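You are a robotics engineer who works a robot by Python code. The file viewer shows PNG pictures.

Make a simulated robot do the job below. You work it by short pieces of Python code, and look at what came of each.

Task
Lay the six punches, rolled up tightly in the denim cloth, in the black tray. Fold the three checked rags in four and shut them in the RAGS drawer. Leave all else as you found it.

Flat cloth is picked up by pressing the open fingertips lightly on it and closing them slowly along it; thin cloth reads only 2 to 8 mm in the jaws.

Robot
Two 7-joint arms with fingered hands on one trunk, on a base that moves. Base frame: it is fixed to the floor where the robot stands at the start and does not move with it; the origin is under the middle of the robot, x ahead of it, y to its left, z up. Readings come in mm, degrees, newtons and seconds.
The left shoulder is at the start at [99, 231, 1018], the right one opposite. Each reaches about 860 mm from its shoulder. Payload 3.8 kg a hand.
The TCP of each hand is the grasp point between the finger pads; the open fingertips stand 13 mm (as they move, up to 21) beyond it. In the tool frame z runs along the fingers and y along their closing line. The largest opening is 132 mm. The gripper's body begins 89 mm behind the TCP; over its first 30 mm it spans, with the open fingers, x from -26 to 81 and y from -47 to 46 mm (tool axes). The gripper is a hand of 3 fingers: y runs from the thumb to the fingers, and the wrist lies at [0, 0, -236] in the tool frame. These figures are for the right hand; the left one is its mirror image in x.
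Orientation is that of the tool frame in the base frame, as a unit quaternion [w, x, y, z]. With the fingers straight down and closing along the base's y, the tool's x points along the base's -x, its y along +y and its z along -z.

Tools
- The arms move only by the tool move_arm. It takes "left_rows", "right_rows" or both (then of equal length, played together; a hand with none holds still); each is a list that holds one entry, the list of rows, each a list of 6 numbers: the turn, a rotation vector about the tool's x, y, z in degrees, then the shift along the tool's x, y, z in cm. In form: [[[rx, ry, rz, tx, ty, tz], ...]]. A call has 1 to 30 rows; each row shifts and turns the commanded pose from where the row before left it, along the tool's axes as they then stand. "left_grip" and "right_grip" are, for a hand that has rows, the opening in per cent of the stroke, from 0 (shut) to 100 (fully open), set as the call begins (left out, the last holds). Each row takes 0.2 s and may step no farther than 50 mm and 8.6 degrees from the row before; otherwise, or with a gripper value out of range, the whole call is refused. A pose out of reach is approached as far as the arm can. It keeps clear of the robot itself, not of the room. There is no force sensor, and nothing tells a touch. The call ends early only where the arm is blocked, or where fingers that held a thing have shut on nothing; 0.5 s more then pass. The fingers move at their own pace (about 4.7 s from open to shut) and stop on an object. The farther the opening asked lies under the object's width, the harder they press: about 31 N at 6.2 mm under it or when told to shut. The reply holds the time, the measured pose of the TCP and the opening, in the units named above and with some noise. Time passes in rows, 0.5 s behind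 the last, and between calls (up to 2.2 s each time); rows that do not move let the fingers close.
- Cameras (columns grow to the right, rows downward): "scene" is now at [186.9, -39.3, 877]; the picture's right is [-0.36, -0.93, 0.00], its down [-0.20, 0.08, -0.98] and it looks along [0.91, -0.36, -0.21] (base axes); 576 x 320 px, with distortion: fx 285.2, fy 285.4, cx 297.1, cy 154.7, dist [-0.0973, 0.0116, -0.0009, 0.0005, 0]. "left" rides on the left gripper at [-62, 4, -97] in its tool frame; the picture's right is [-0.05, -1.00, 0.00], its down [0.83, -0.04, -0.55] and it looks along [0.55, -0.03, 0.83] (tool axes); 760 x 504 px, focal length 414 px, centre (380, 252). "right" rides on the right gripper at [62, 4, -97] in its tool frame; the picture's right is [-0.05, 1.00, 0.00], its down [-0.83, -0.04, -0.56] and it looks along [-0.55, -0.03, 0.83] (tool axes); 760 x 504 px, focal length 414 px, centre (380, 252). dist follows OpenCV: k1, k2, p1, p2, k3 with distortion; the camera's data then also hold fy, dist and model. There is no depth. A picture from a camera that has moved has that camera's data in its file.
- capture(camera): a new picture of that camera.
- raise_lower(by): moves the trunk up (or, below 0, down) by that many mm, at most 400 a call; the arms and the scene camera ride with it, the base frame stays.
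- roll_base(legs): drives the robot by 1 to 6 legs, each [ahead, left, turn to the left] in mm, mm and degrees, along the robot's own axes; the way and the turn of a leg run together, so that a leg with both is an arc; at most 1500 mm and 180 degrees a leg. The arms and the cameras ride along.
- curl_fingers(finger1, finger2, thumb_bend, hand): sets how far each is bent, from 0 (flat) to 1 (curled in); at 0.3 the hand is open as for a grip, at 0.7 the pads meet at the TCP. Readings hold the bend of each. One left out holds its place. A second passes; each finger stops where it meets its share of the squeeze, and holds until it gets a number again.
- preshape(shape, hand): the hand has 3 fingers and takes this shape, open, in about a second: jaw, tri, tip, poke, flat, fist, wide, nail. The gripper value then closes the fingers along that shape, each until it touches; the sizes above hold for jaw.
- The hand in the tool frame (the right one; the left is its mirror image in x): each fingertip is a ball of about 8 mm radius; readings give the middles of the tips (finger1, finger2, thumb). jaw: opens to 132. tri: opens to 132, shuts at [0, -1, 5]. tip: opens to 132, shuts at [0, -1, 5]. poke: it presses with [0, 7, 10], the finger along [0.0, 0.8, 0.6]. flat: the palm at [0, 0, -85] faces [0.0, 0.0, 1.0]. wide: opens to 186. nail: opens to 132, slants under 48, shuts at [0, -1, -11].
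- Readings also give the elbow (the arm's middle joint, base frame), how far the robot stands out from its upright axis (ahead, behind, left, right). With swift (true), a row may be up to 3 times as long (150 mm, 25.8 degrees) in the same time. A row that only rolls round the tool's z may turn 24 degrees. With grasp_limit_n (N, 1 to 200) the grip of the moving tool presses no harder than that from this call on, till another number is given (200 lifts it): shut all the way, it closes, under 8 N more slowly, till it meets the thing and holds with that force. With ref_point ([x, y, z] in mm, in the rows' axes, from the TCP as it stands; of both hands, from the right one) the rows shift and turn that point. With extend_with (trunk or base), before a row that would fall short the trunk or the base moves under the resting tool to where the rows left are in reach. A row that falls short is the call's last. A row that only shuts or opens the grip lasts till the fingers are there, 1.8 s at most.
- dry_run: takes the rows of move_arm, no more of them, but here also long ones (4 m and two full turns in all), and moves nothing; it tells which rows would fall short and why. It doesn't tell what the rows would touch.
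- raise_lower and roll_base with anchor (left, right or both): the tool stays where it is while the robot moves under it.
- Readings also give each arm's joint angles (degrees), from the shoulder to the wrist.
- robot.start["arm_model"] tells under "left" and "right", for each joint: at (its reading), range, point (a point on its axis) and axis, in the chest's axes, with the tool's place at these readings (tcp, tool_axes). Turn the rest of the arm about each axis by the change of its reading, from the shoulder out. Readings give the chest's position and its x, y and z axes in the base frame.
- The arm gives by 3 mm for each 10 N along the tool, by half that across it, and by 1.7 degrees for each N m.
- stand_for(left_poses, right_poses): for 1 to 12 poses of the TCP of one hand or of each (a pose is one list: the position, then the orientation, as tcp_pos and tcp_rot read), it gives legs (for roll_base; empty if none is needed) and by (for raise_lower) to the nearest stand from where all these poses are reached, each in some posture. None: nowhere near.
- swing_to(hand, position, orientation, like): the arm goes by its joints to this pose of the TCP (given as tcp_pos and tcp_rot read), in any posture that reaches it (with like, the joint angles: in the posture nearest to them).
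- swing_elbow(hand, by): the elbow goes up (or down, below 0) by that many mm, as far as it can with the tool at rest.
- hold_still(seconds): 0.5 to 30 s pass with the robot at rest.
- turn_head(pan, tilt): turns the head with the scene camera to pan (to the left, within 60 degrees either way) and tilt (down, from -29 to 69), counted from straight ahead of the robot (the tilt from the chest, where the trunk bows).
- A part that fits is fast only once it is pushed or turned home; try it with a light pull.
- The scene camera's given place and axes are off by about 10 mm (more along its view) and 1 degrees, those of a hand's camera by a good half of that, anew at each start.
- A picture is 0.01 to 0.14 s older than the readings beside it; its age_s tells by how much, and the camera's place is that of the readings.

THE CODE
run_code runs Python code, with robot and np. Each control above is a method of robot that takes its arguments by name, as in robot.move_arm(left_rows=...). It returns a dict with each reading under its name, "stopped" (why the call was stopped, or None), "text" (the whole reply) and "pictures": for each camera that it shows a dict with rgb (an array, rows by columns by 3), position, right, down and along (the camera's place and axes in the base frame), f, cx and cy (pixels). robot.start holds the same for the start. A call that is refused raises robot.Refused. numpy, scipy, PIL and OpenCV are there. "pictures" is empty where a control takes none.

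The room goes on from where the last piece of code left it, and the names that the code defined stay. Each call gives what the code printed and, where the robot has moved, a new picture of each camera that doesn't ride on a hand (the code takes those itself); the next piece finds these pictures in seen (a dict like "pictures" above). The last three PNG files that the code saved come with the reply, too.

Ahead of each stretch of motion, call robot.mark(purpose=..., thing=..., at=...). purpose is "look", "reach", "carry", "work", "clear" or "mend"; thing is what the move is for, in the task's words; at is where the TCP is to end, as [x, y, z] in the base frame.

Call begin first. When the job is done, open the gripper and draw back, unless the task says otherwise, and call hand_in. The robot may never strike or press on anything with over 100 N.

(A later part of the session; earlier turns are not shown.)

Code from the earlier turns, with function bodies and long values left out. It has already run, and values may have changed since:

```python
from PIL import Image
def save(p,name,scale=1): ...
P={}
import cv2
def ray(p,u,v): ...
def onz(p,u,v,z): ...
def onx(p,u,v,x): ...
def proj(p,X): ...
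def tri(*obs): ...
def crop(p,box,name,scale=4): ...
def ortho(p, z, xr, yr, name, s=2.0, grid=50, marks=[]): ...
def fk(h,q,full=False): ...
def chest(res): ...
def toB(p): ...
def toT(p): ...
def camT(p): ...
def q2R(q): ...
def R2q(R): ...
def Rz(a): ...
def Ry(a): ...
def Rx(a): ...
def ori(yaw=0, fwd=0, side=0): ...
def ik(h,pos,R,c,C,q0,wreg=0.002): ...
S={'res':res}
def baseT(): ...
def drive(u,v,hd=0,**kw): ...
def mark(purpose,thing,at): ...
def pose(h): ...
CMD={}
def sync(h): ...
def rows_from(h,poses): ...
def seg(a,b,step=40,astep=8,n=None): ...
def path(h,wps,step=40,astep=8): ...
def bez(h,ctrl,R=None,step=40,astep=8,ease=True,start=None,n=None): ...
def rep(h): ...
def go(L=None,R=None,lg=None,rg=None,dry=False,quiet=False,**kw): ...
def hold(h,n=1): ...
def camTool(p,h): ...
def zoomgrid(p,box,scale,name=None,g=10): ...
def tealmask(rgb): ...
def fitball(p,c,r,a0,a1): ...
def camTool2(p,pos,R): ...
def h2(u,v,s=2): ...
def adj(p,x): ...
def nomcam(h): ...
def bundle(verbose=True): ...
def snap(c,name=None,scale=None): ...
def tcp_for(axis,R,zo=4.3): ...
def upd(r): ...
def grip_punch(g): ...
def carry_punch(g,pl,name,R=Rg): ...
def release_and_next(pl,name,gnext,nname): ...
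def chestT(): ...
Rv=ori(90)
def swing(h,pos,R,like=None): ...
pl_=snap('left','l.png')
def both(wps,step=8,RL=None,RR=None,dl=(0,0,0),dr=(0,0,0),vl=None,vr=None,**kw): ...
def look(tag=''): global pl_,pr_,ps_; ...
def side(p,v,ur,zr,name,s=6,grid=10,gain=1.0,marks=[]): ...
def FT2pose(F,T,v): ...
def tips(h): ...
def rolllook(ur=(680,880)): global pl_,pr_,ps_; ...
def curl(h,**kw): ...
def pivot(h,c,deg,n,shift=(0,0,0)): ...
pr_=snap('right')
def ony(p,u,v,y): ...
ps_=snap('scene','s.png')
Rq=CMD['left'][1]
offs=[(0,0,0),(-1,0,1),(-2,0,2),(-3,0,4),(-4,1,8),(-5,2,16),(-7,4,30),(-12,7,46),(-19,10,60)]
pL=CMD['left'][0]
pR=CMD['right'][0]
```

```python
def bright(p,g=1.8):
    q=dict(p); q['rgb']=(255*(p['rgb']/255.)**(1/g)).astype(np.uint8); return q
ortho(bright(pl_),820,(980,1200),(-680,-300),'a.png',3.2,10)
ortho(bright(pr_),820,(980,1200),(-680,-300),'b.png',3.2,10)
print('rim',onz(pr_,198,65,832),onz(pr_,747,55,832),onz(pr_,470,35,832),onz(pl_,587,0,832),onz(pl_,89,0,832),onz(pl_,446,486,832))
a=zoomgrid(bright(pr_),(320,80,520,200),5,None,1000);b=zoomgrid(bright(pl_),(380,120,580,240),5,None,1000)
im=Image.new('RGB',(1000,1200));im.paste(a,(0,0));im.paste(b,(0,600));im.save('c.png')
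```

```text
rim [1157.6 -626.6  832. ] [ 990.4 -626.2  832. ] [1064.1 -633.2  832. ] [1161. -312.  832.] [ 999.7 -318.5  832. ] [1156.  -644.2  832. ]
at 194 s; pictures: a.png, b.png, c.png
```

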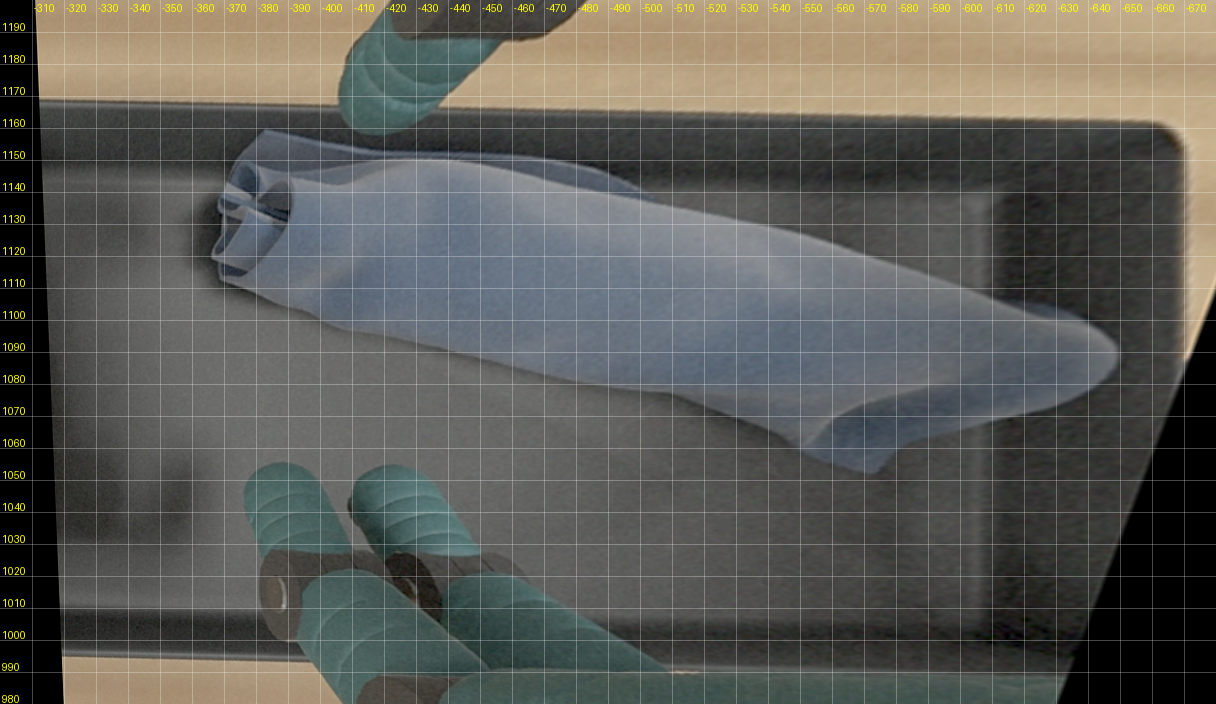

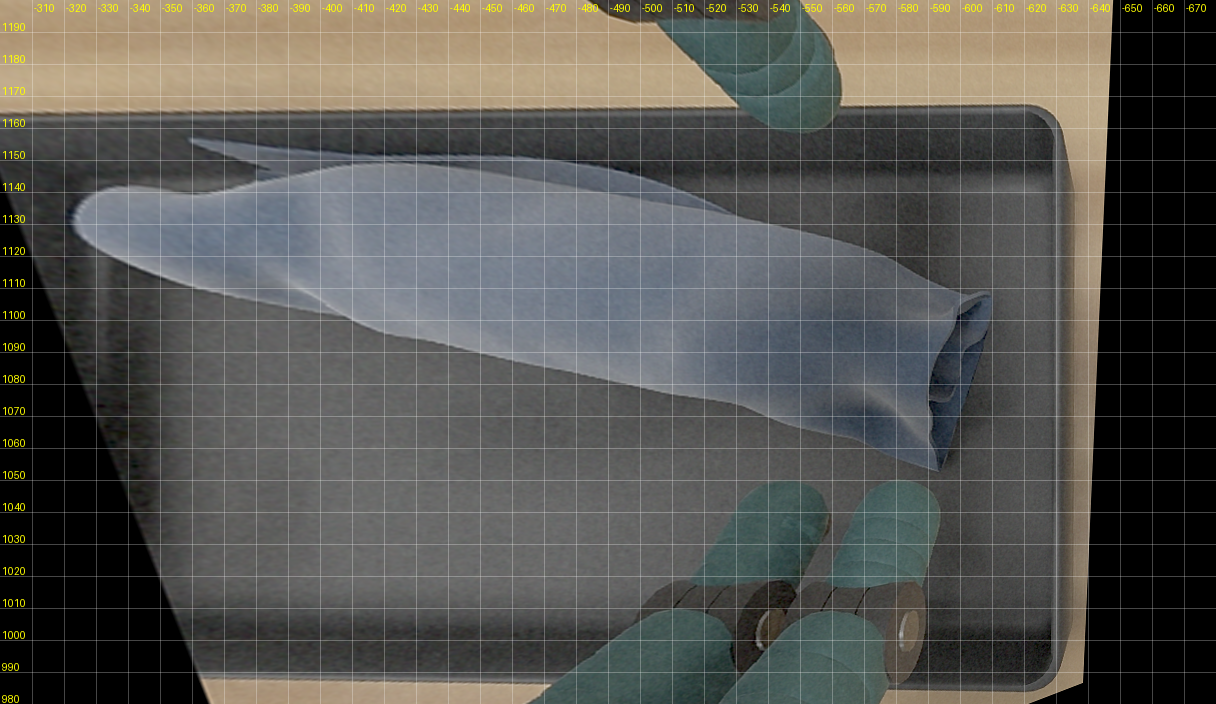

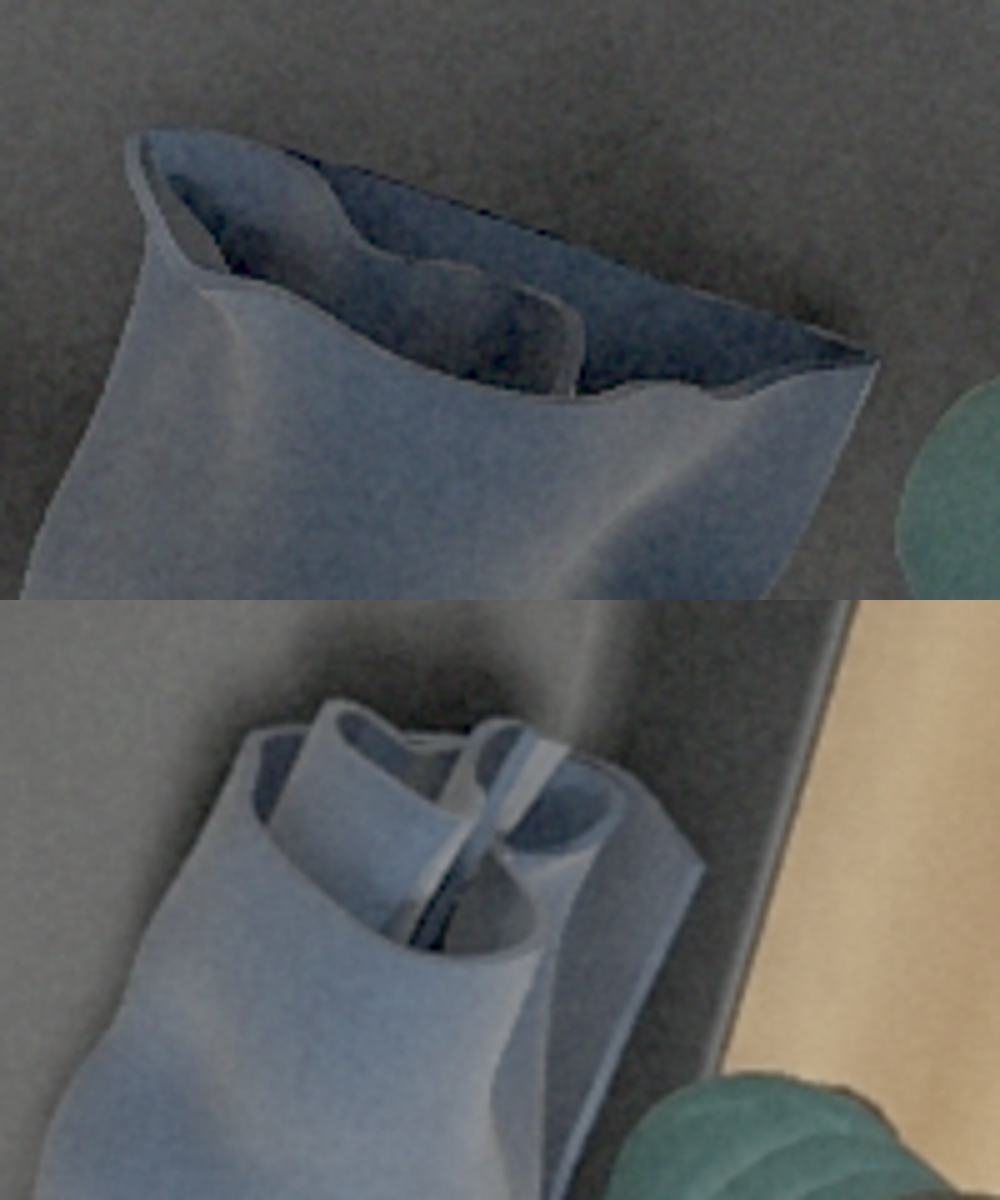

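```python
print('left end top',tri((pr_,354,492),(pl_,470,191)),'right end top',tri((pl_,360,489),(pr_,432,160)),'crease',tri((pl_,309,441),(pr_,495,152)))
for u in (510,560,600,650,700,735):
    col=ps_['rgb'][190:225,u//2].astype(int); b=col[:,2]-col[:,0]; k=np.argmax(b>8)
    v_=onx(ps_,u/2,190+k,1110); uu=np.interp(-v_[1],[380,590],[1130,1087]); print(u,onx(ps_,u/2,190+k-0.5,uu))
zoomgrid(bright(ps_),(180,180,410,250),5,'a.png',1000)
```

```text
left end top (array([1120.6, -377.6,  846.5]), [1.7, 1.7]) right end top (array([1078.4, -598.3,  844.1]), [5.0, 5.0]) crease (array([1052.1, -589.3,  809.3]), [0.3, 0.3])
510 [1128.4 -384.6  843.4]
560 [1118.5 -435.3  837.5]
600 [1110.6 -474.6  837.3]
650 [1100.8 -522.1  835.6]
700 [1090.9 -567.8  841.5]
735 [1087.  -599.7  840.1]
at 194 s; pictures: a.png
```

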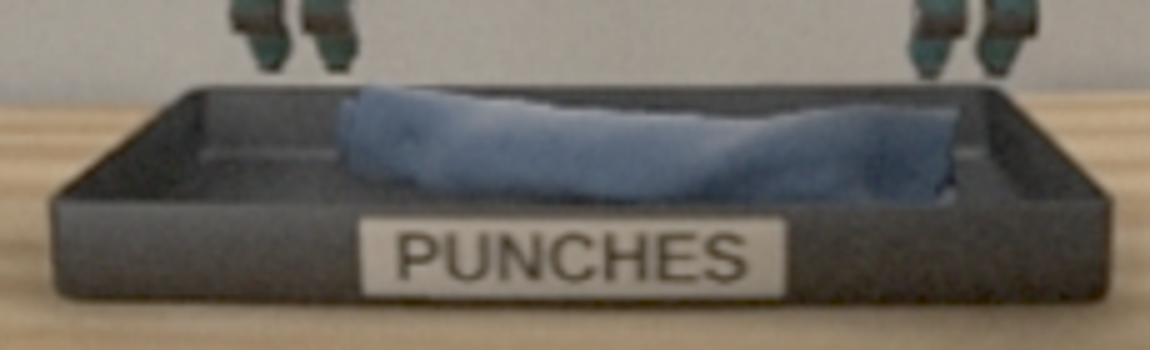

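```python
mark('clear','roll of punches',[900,-370,930])
go(L=bez('left',[[1050,-372,925],[900,-372,900]],Rv,step=35),R=bez('right',[[1050,-592,925],[900,-592,900]],Rv,step=35),lg=30,rg=30)
mark('reach','red checked rag',[890,-700,990])
upd(robot.raise_lower(by=95))
drive(350,-810,0)
upd(robot.turn_head(pan=-58,tilt=20))
sync('left');sync('right');rep('left');rep('right');print(S['res']['head pan, tilt'])
look();P['s5']=ps_
```

```text
left at [ 898.6 -372.3  900. ] err [-1.4 -0.3  0. ] rot err [ 0.1 -0.1 -0. ] w 30.4 q [116, 55, -78, 94, -82, 88, 64]
right at [ 898.9 -592.9  900.7] err [-1.1 -0.9  0.7] rot err [ 0.1 -0.2 -0.3] w 30.9 q [120, 56, -84, 94, -79, 84, 64]
base [ 349.  -815.7   -0.7]
NOTE cut short: leg 1
left at [ 881.1 -708.3  995.1] err [0. 0. 0.] rot err [0. 0. 0.] w 30.4 q [94, 42, -73, 77, -86, 91, 54]
right at [ 879.8 -928.9  995.2] err [0. 0. 0.] rot err [0. 0. 0.] w 30.9 q [96, 43, -76, 77, -84, 89, 54]
[-45.9, 20.0]
at 203 s; pictures: scene, l.png, r.png, s.png
```

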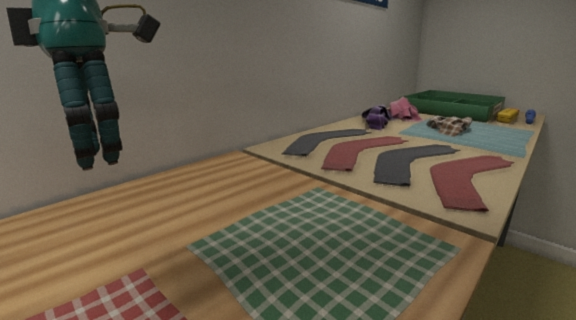

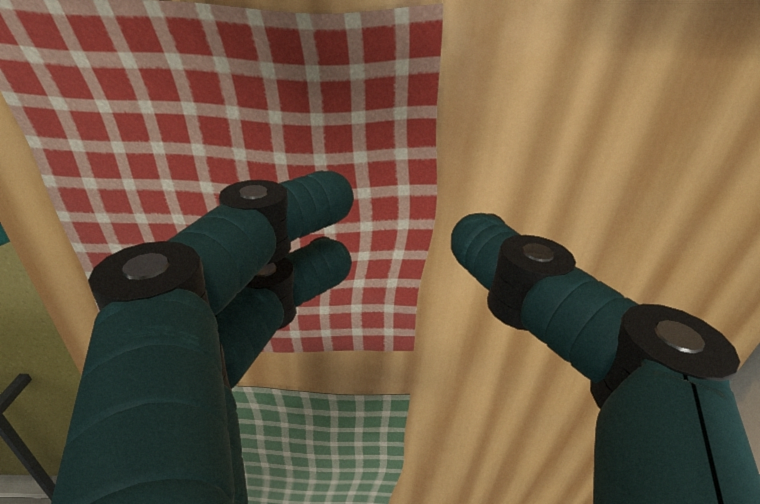

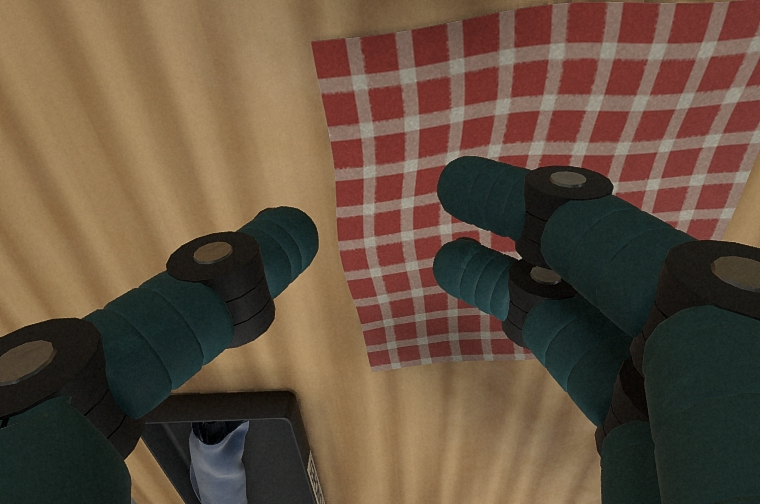

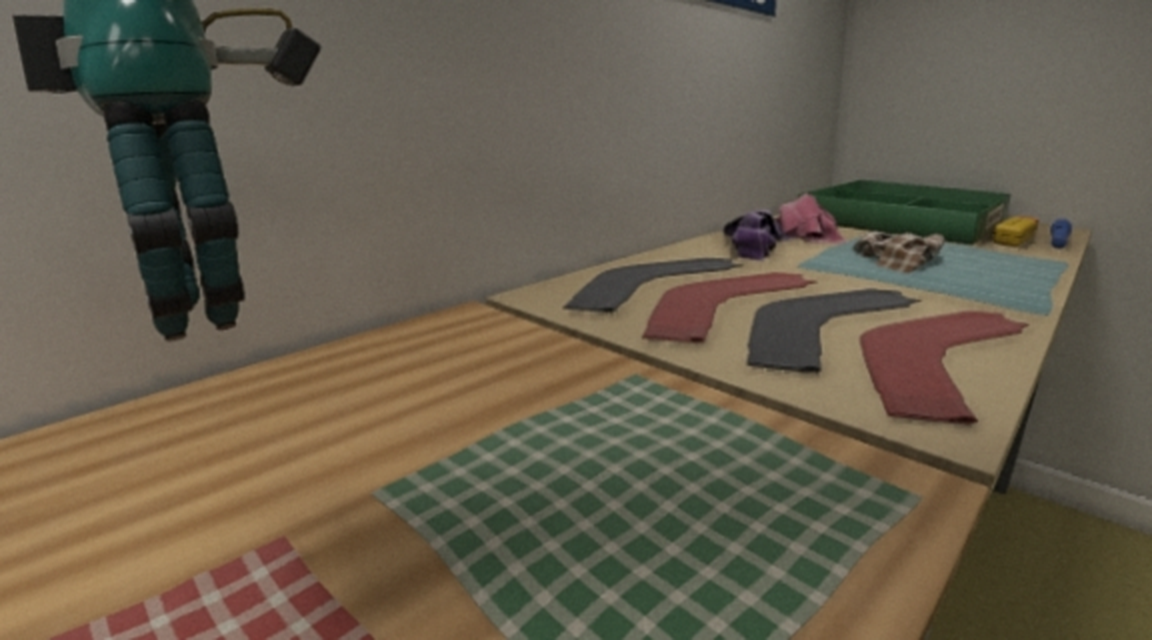

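```python
crop(P['s5'],(350,85,510,160),'c.png',8)
upd(robot.turn_head(pan=0,tilt=47))
ps_=snap('scene','s.png')
ortho(ps_,800.5,(560,960),(-1010,-610),'a.png',2.5,20)
print(onz(pl_,442,6,800.5),onz(pl_,414,351,800.5),onz(pr_,311,41,800.5),onz(pr_,371,371,800.5))
```

```text
[ 909.1 -656.7  800.5] [ 919.4 -959.7  800.5] [ 919.7 -956.3  800.5] [ 905.1 -658.   800.5]
at 205 s; pictures: scene, c.png, s.png, a.png
```

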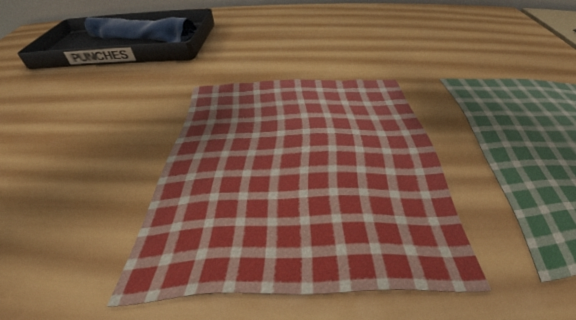

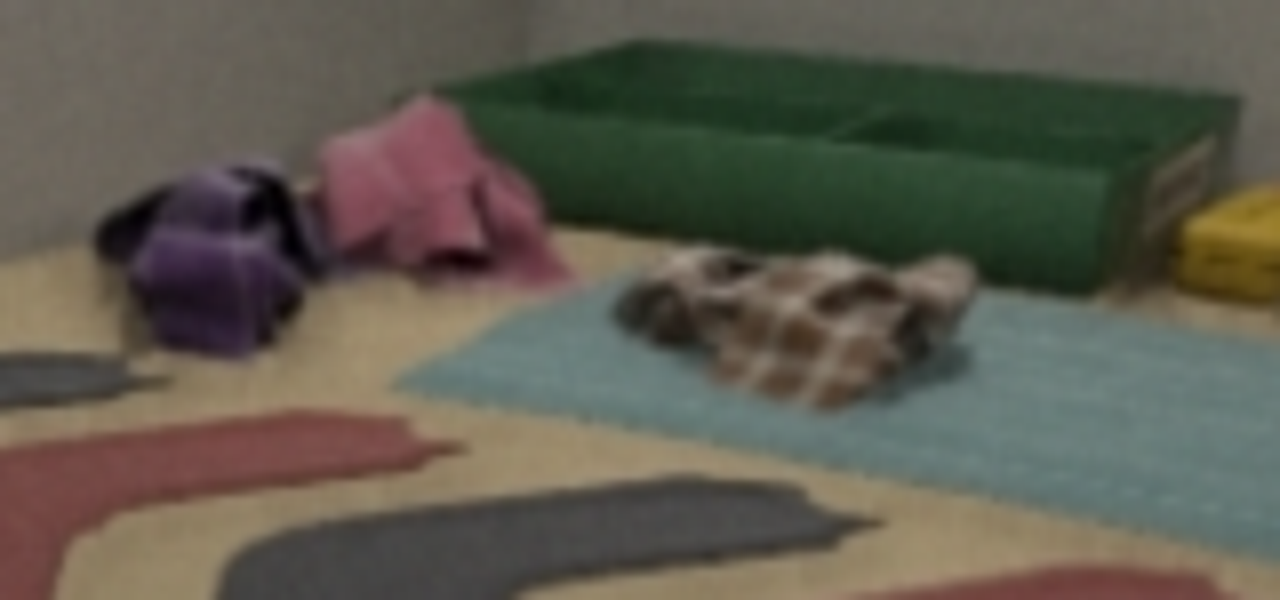

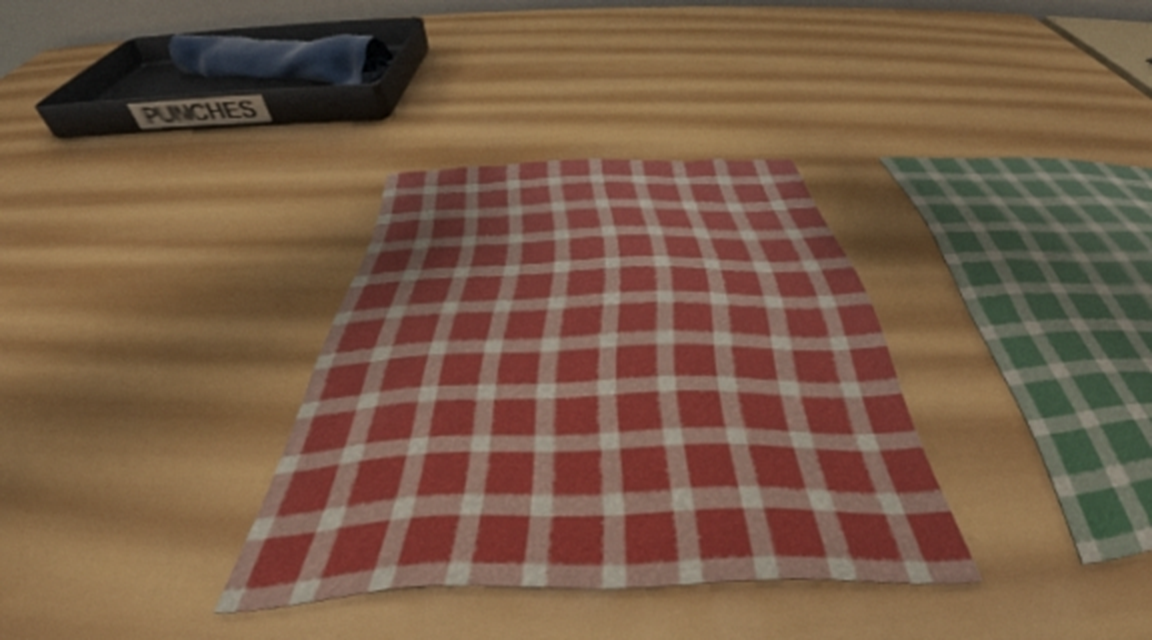

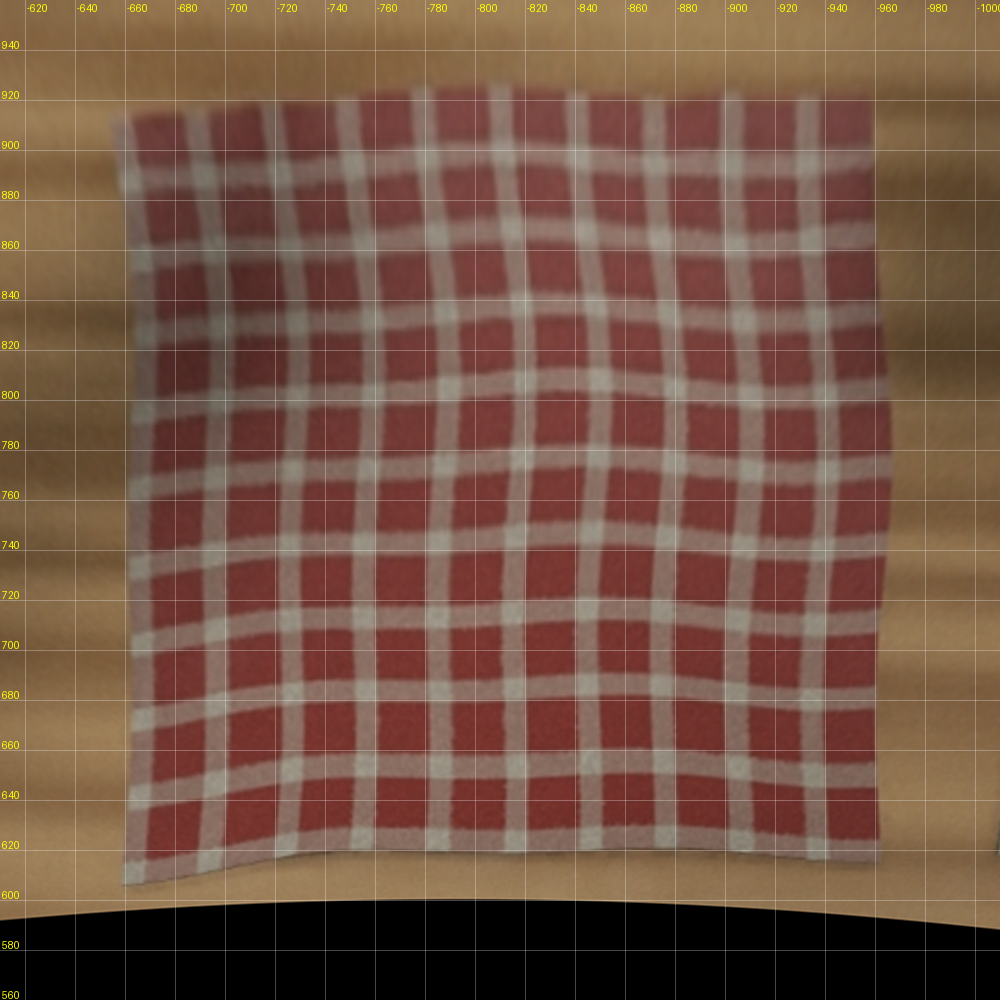

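```python
W0=20
Rt=ori(90,-1.5)
aL=np.array([911.5-4-19,-695,813.]);aR=np.array([919.5-4-19,-918,813.])
mark('reach','red checked rag',aL)
Ll=bez('left',[aL+[0,0,70],aL+[0,0,25]],Rt,step=30);Rr=bez('right',[aR+[0,0,70],aR+[0,0,25]],Rt,n=len(Ll))
go(L=Ll,R=Rr,lg=W0,rg=W0,grasp_limit_n=20)
look()
def edge_u(p,v,u0,z=800.5,sgn=1,half=6):
    # find the cloth edge along u near u0 at lateral place v (sgn=+1: cloth on the near side)
    us=np.arange(u0-30,u0+30,0.25); acc=[]
    for dv in np.linspace(-half,half,5):
        uv=proj(p,np.stack([us,np.full_like(us,v+dv),np.full_like(us,z)],1)).astype(np.float32)
        acc.append(cv2.remap(p['rgb'],uv[None,:,0],uv[None,:,1],cv2.INTER_LINEAR)[0].astype(float))
    a=np.mean(acc,0); f=(a[:,1]-a[:,2])/a.sum(1)
    g=np.convolve(f,np.r_[np.ones(8),-np.ones(8)],'same'); g[:10]=0;g[-10:]=0
    return us[np.argmax(sgn*g)]
print(edge_u(pl_,-685,911),edge_u(pr_,-928,919))
```

```text
left at [ 889.2 -694.9  838. ] err [0.7 0.1 0. ] rot err [ 0.1 -0.4  0.1] w 20.3 q [82, 36, -79, 68, -94, 78, 49]
right at [ 896.6 -918.3  837.9] err [ 0.1 -0.3 -0.1] rot err [ 0.  -0.1  0.1] w 19.8 q [84, 31, -81, 62, -91, 77, 47]
913.25 919.5
at 207 s; pictures: scene, l.png, r.png, s.png
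```

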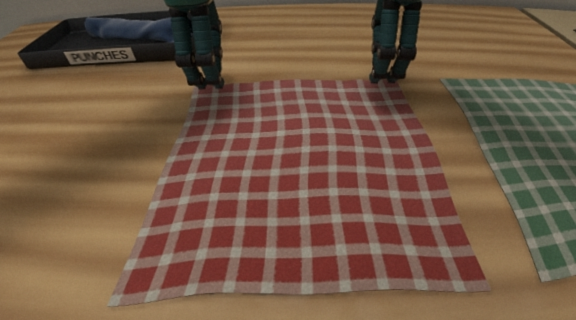

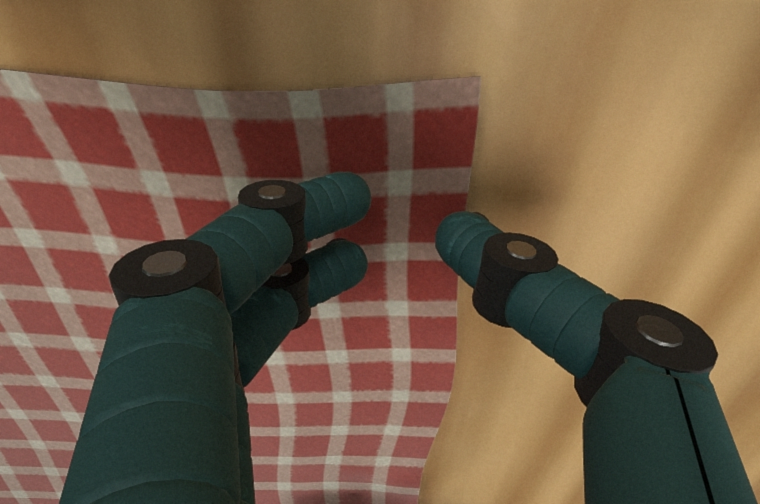

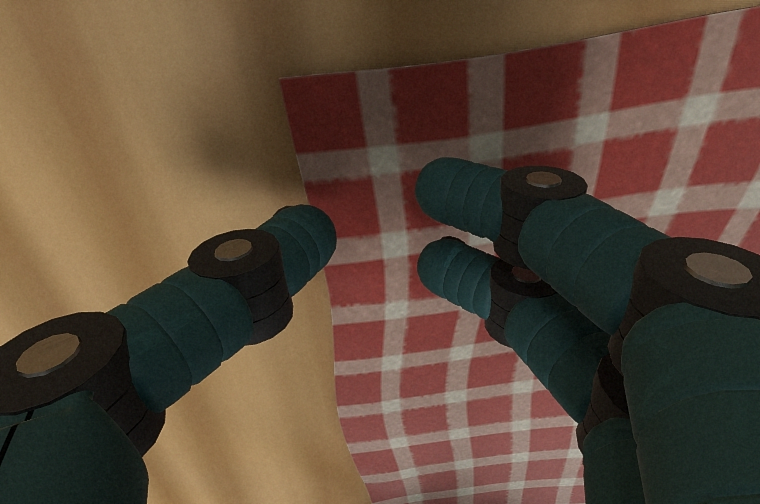

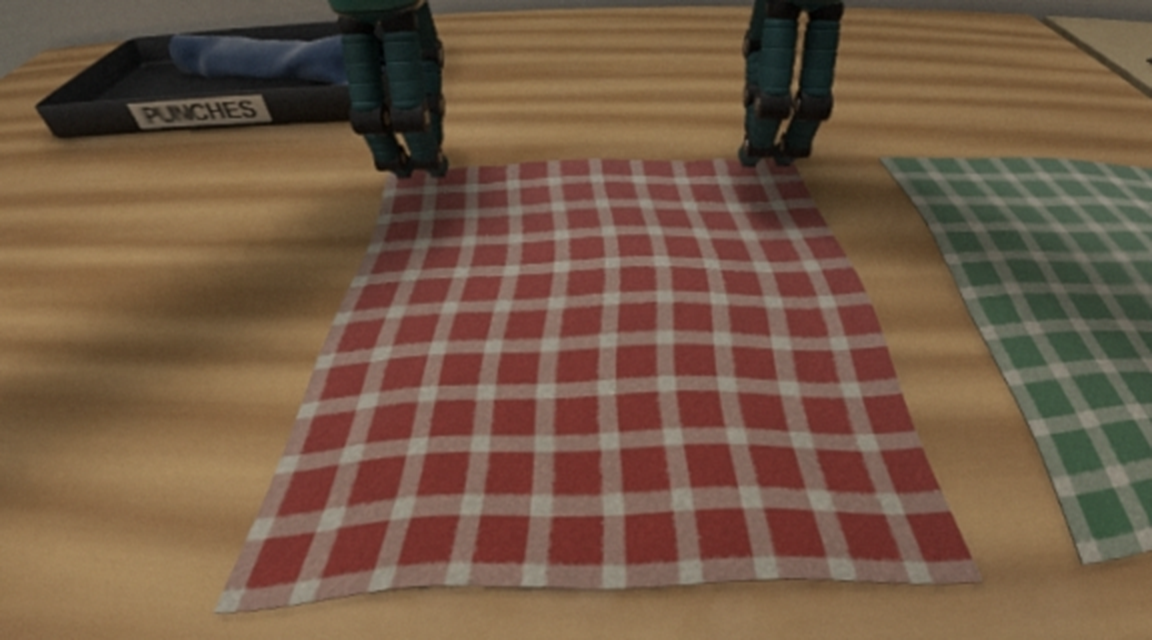

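```python
aL=np.array([890.5,-695,813.]);aR=np.array([896.5,-918,813.5])
go(L=path('left',[(aL+[0,0,8],None,9),(aL,None,4)]),R=path('right',[(aR+[0,0,8],None,9),(aR,None,4)]))
mark('work','red checked rag',aL+[-10,0,0])
Ll=seg(CMD['left'],(aL+[-10,0,0],Rt),n=3);Ll+=[Ll[-1]]*2
Rr=seg(CMD['right'],(aR+[-10,0,0],Rt),n=3);Rr+=[Rr[-1]]*2
go(L=Ll,R=Rr,lg=0,rg=0,grasp_limit_n=20)
print(S['res']['left_fingertips'],S['res']['right_fingertips'])
look()
```

```text
left at [ 891.1 -695.4  815.5] err [ 0.6 -0.4  2.5] rot err [ 0.  -0.4  0.1] w 20.5 q [80, 34, -79, 65, -95, 76, 48]
right at [ 897.8 -918.3  817.8] err [ 1.3 -0.3  4.3] rot err [ 0.  -0.6 -0. ] w 20.3 q [83, 30, -82, 60, -92, 75, 46]
left at [ 880.4 -695.9  815.8] err [-0.1 -0.9  2.8] rot err [ 0.  -0.4  0.1] w 0.0 q [80, 36, -79, 69, -95, 76, 50]
right at [ 886.6 -916.3  817.8] err [0.1 1.7 4.3] rot err [ 0.1 -0.4  0.1] w 0.0 q [82, 31, -82, 64, -92, 75, 49]
[[-12.0, 3.1, 5.0], [12.6, 4.4, 5.8], [-0.3, -12.7, 3.6]] [[12.7, 5.0, 5.7], [-12.0, 1.2, 5.3], [-0.4, -5.3, 4.1]]
at 210 s; pictures: scene, l.png, r.png, s.png
```

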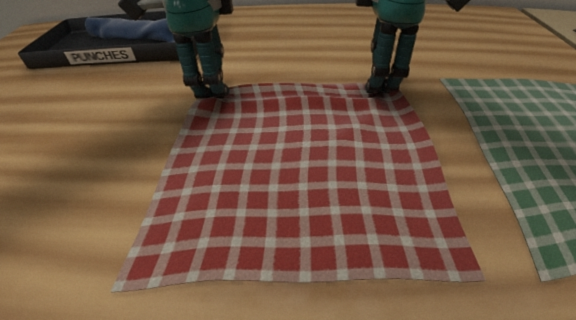

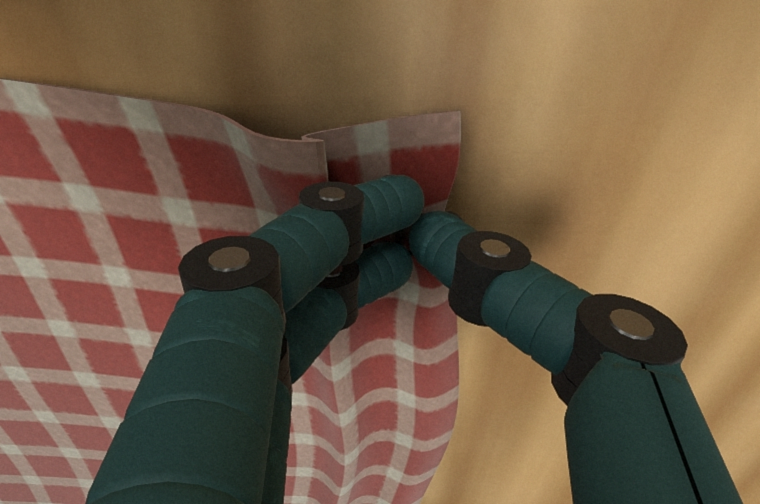

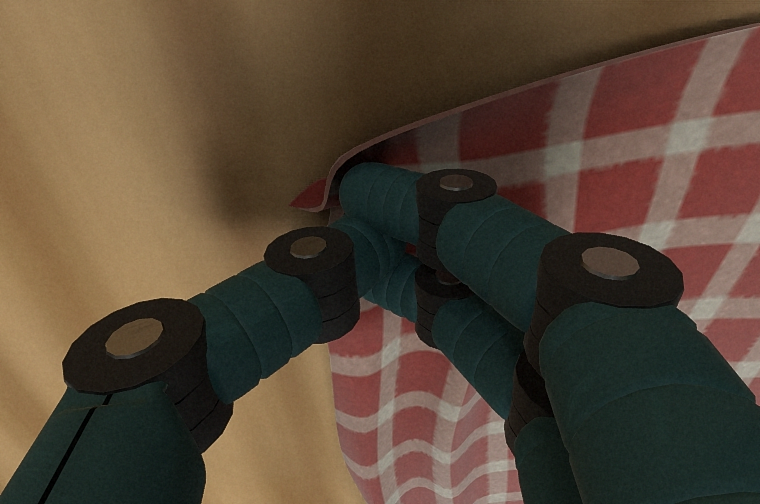

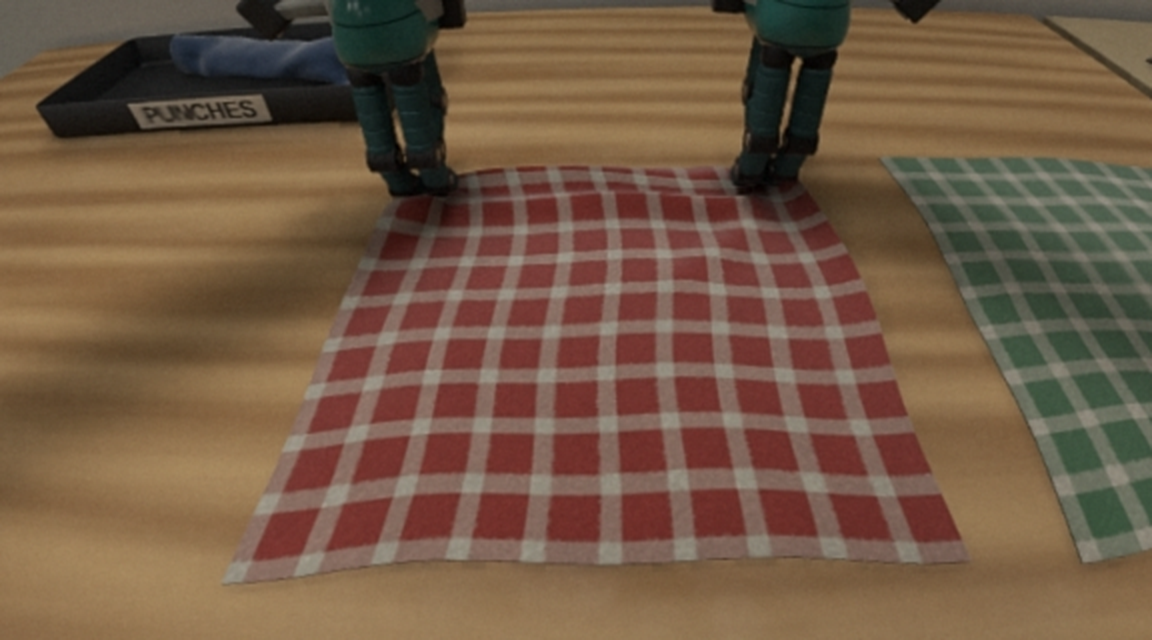

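```python
pL=CMD['left'][0];pR=CMD['right'][0]
go(L=path('left',[(pL+[-3,0,12],None,6),(pL+[-12,0,28],None,9)]),R=path('right',[(pR+[-3,0,12],None,6),(pR+[-12,0,28],None,9)]))
print(S['res']['left_fingertips'],S['res']['right_fingertips'])
look()
```

```text
left at [ 869.4 -695.   841. ] err [0.9 0.  0. ] rot err [-0.   0.   0.1] w 0.0 q [81, 39, -79, 75, -94, 78, 53]
right at [ 875.  -918.2  842.1] err [ 0.5 -0.2  0.6] rot err [ 0.  -0.1 -0. ] w 0.0 q [84, 35, -82, 71, -92, 77, 53]
[[-12.0, 1.9, 4.5], [13.0, -1.8, 1.7], [-0.3, -6.1, 2.4]] [[11.8, -1.2, 4.3], [-11.7, 0.5, 5.2], [-0.1, -1.2, 3.4]]
at 212 s; pictures: scene, l.png, r.png, s.png
```

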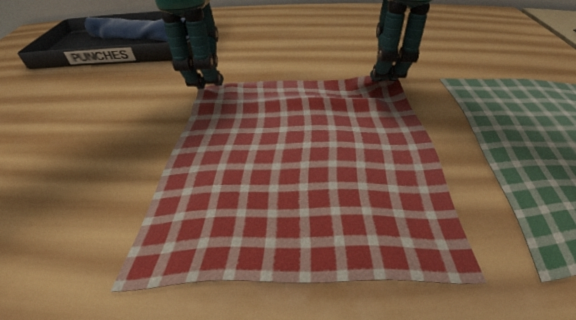

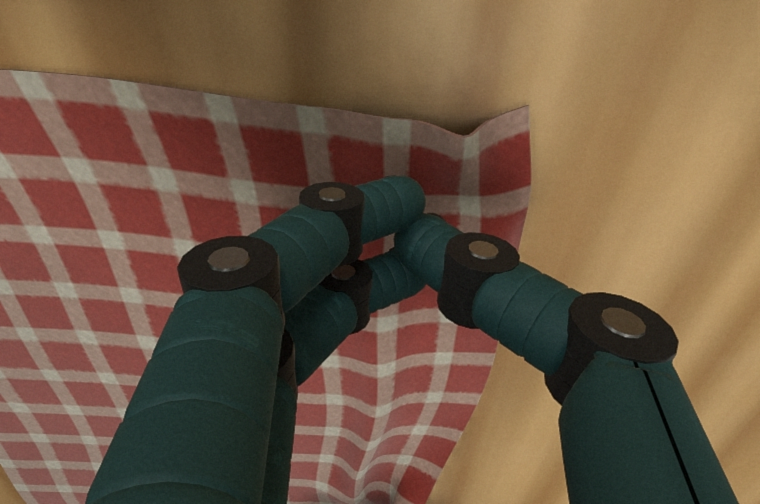

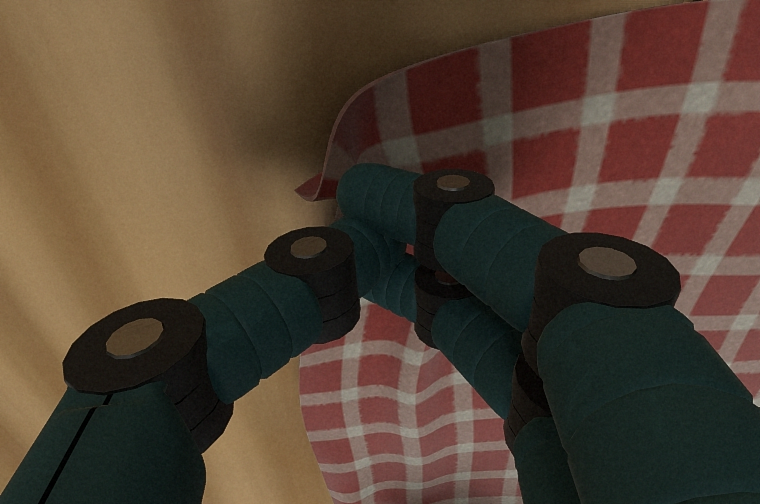

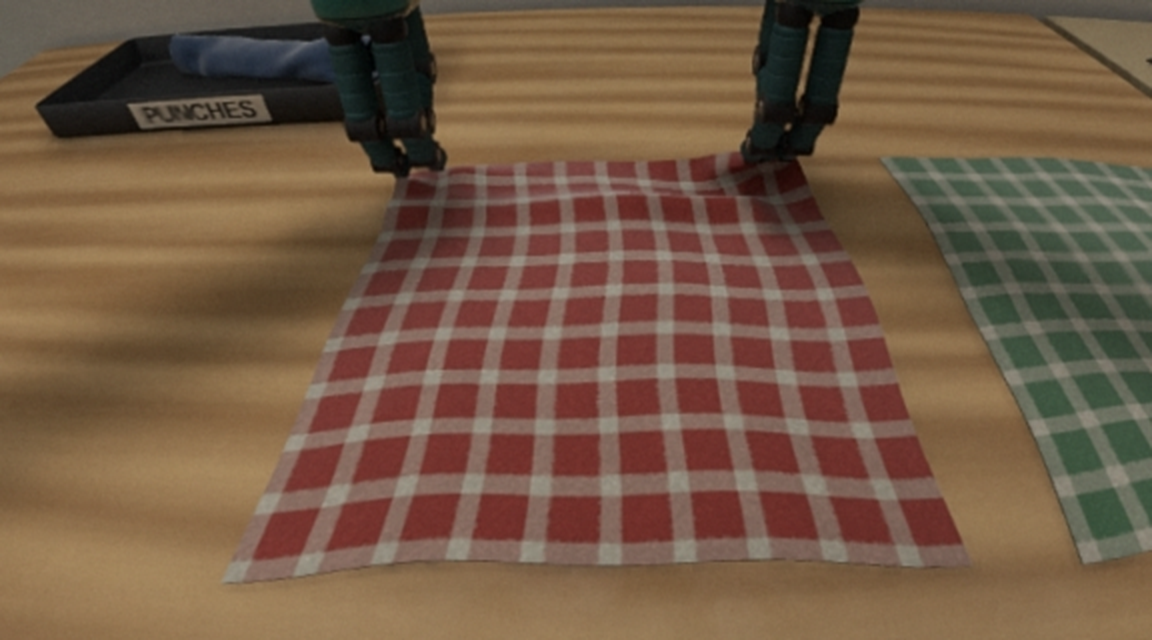

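```python
e=[onz(pl_,*uv,801) for uv in [(528,106),(530,180),(520,250),(497,345)]];print(e,onz(pl_,467,134,812))
ue=np.interp(695,[-x[1] for x in e],[x[0] for x in e]); W0=32
aL=np.array([ue-5-(W0/2+9),-695,813.5])
mark('mend','red checked rag',aL)
go(L=path('left',[(aL+[0,0,22],Rt,6),(aL+[0,0,8],None,6),(aL,None,4)]),lg=W0)
snap('left','a.png')
Ll=seg(CMD['left'],(aL+[-14,0,0],Rt),n=5);Ll+=[Ll[-1]]*3
go(L=Ll,lg=0,grasp_limit_n=20)
print(S['res']['left_fingertips'])
pl_=snap('left','l.png')
```

```text
[array([ 908.4, -663.5,  801. ]), array([ 915.7, -689.3,  801. ]), array([ 919.3, -719.5,  801. ]), array([ 921.4, -773.7,  801. ])] [ 887.9 -670.6  812. ]
left at [ 886.8 -695.5  815.2] err [ 0.4 -0.5  1.7] rot err [ 0.  -0.1 -0. ] w 33.3 q [80, 35, -79, 66, -95, 76, 48]
left at [ 873.3 -695.6  816.5] err [ 0.9 -0.6  3. ] rot err [-0.1 -0.  -0. ] w 0.0 q [79, 37, -79, 72, -95, 76, 51]
[[-12.0, 6.3, 6.3], [12.6, 8.0, 6.7], [0.0, -12.7, 4.6]]
at 216 s; pictures: scene, a.png, l.png
```

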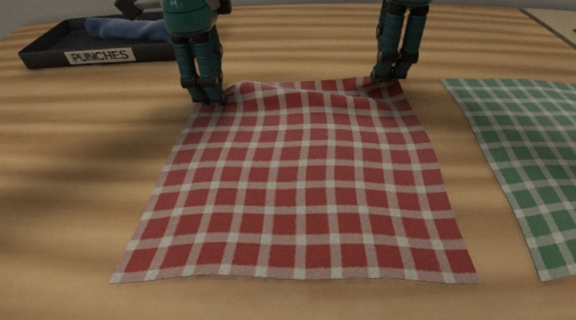

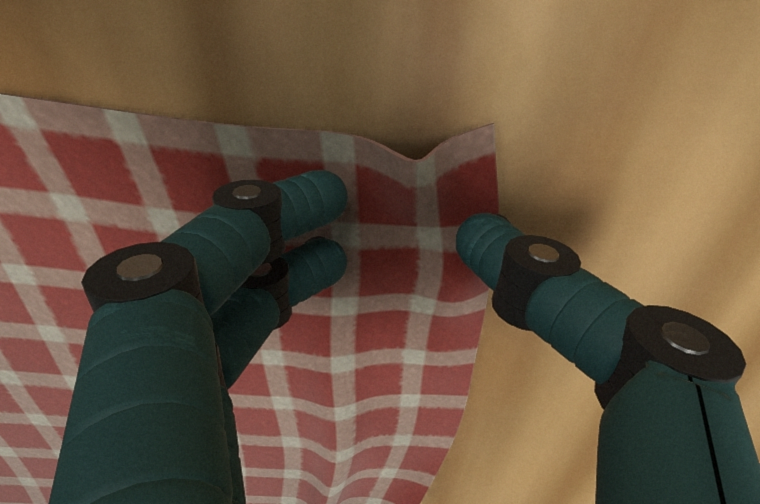

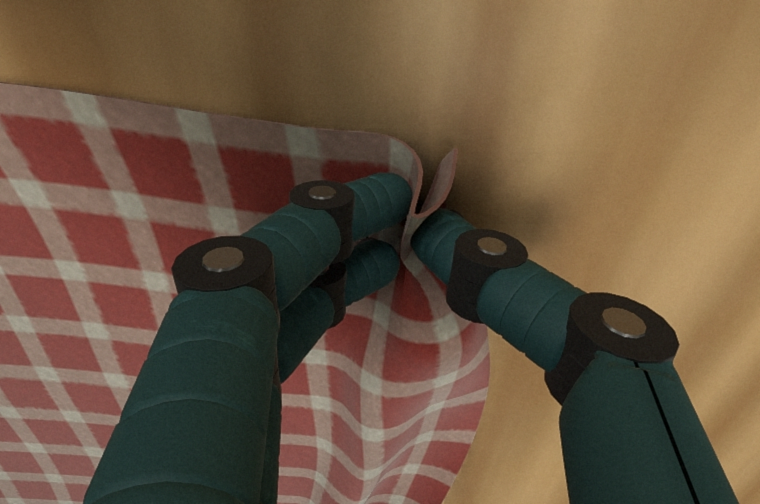

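```python
ps_=snap('scene')
nL=edge_u(ps_,-695,628,sgn=-1);nR=edge_u(ps_,-918,625,sgn=-1);print(nL,nR)
def foldpath(h,v,ufold,free,uend,R,n1=9,n2=9,zend=822):
    p0=CMD[h][0]; apex=np.array([ufold,v,801+free-4])
    a=bez(h,[[p0[0]-8,v,p0[2]+35],[ufold+0.35*free,v,apex[2]-3],apex],R,n=n1,ease=False)
    b=bez(h,[[ufold-0.3*free,v,apex[2]-3],[uend+12,v,zend+25],[uend,v,zend]],R,n=n2,start=a[-1],ease=False)
    return a+b
mark('work','red checked rag',[nL+40,-695,822])
go(L=foldpath('left',-695,nL+151,110,nL+42,Rt,zend=828),R=foldpath('right',-918,nR+151,124,nR+30,Rt,zend=828))
look()
```

```text
code80:14: RuntimeWarning: invalid value encountered in divide
  a=np.mean(acc,0); f=(a[:,1]-a[:,2])/a.sum(1)
631.25 624.75
left at [ 673.  -694.5  827.2] err [-0.3  0.5 -0.8] rot err [ 0.1 -0.  -0. ] w 0.0 q [74, 52, -83, 122, -107, 78, 88]
right at [ 655.3 -918.4  827.4] err [ 0.6 -0.4 -0.6] rot err [ 0.  -0.1 -0. ] w 0.0 q [78, 48, -87, 124, -107, 76, 94]
at 221 s; pictures: scene, l.png, r.png, s.png
```

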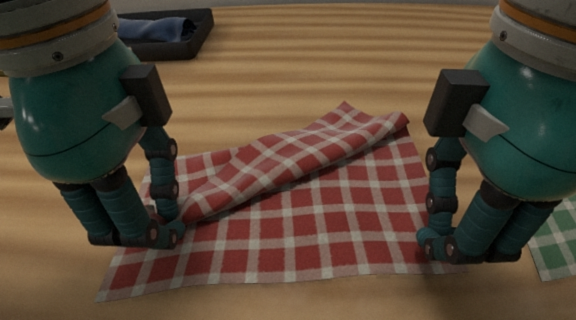

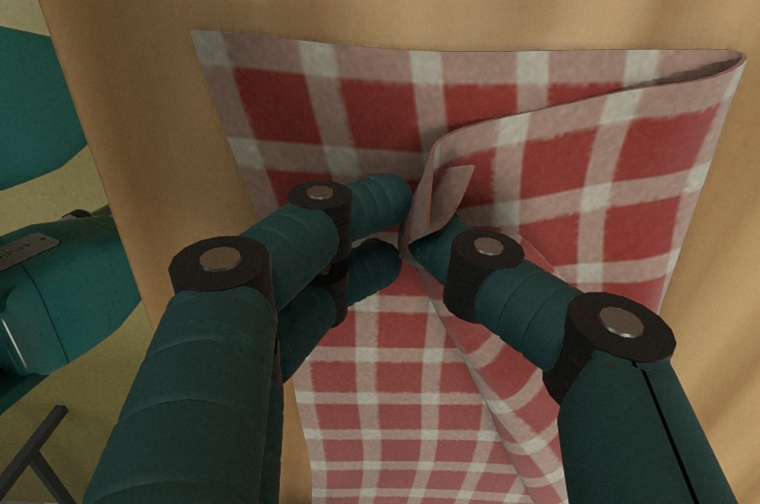

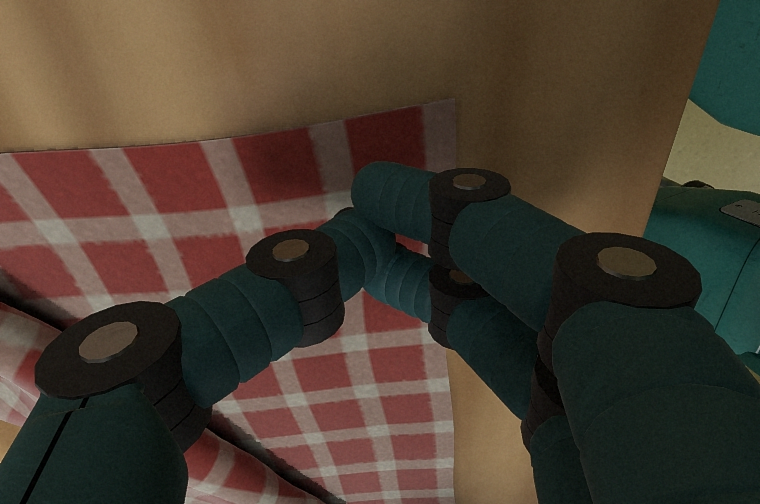

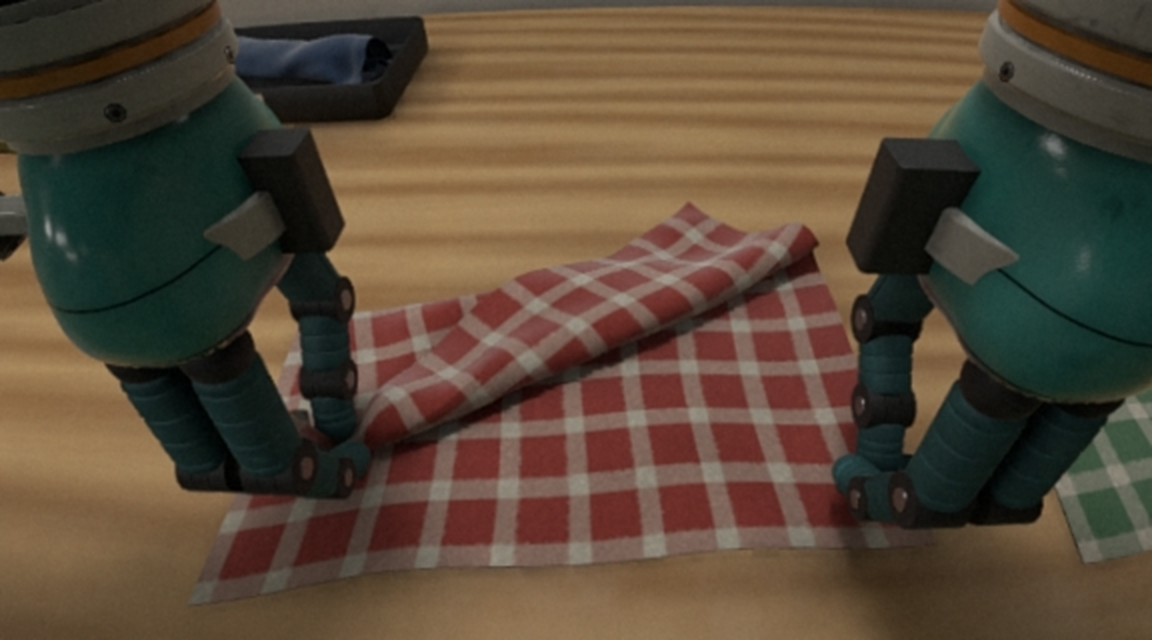

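```python
ortho(ps_,803,(580,960),(-1010,-610),'a.png',2.5,20)
print(onz(ps_,*h2(689,203),802),onz(ps_,*h2(620,250),802),onz(ps_,*h2(745,232),802))
```

```text
[ 863.9 -873.3  802. ] [ 816.2 -825.1  802. ] [ 832.  -905.2  802. ]
at 221 s; pictures: a.png
```

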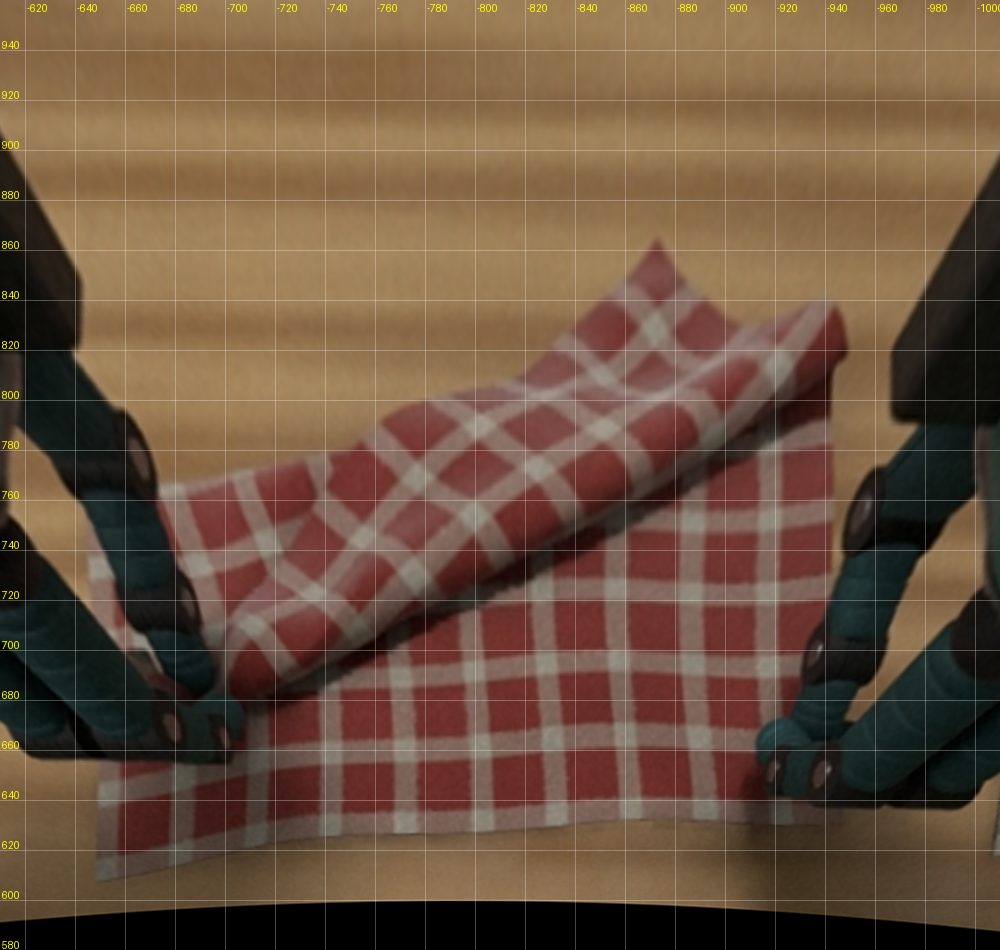

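```python
W0=32
aR=np.array([864-7-(W0/2+9),-873,814.5])
mark('mend','red checked rag',aR)
go(R=bez('right',[[680,-915,880],aR+[0,0,70],aR+[0,0,28]],Rt,step=25),rg=W0)
pr_=snap('right','r.png')
```

```text
right at [ 832.6 -872.5  842.2] err [ 0.6  0.5 -0.3] rot err [ 0.  -0.1  0.1] w 31.7 q [85, 33, -82, 80, -94, 77, 64]
at 223 s; pictures: scene, r.png
```

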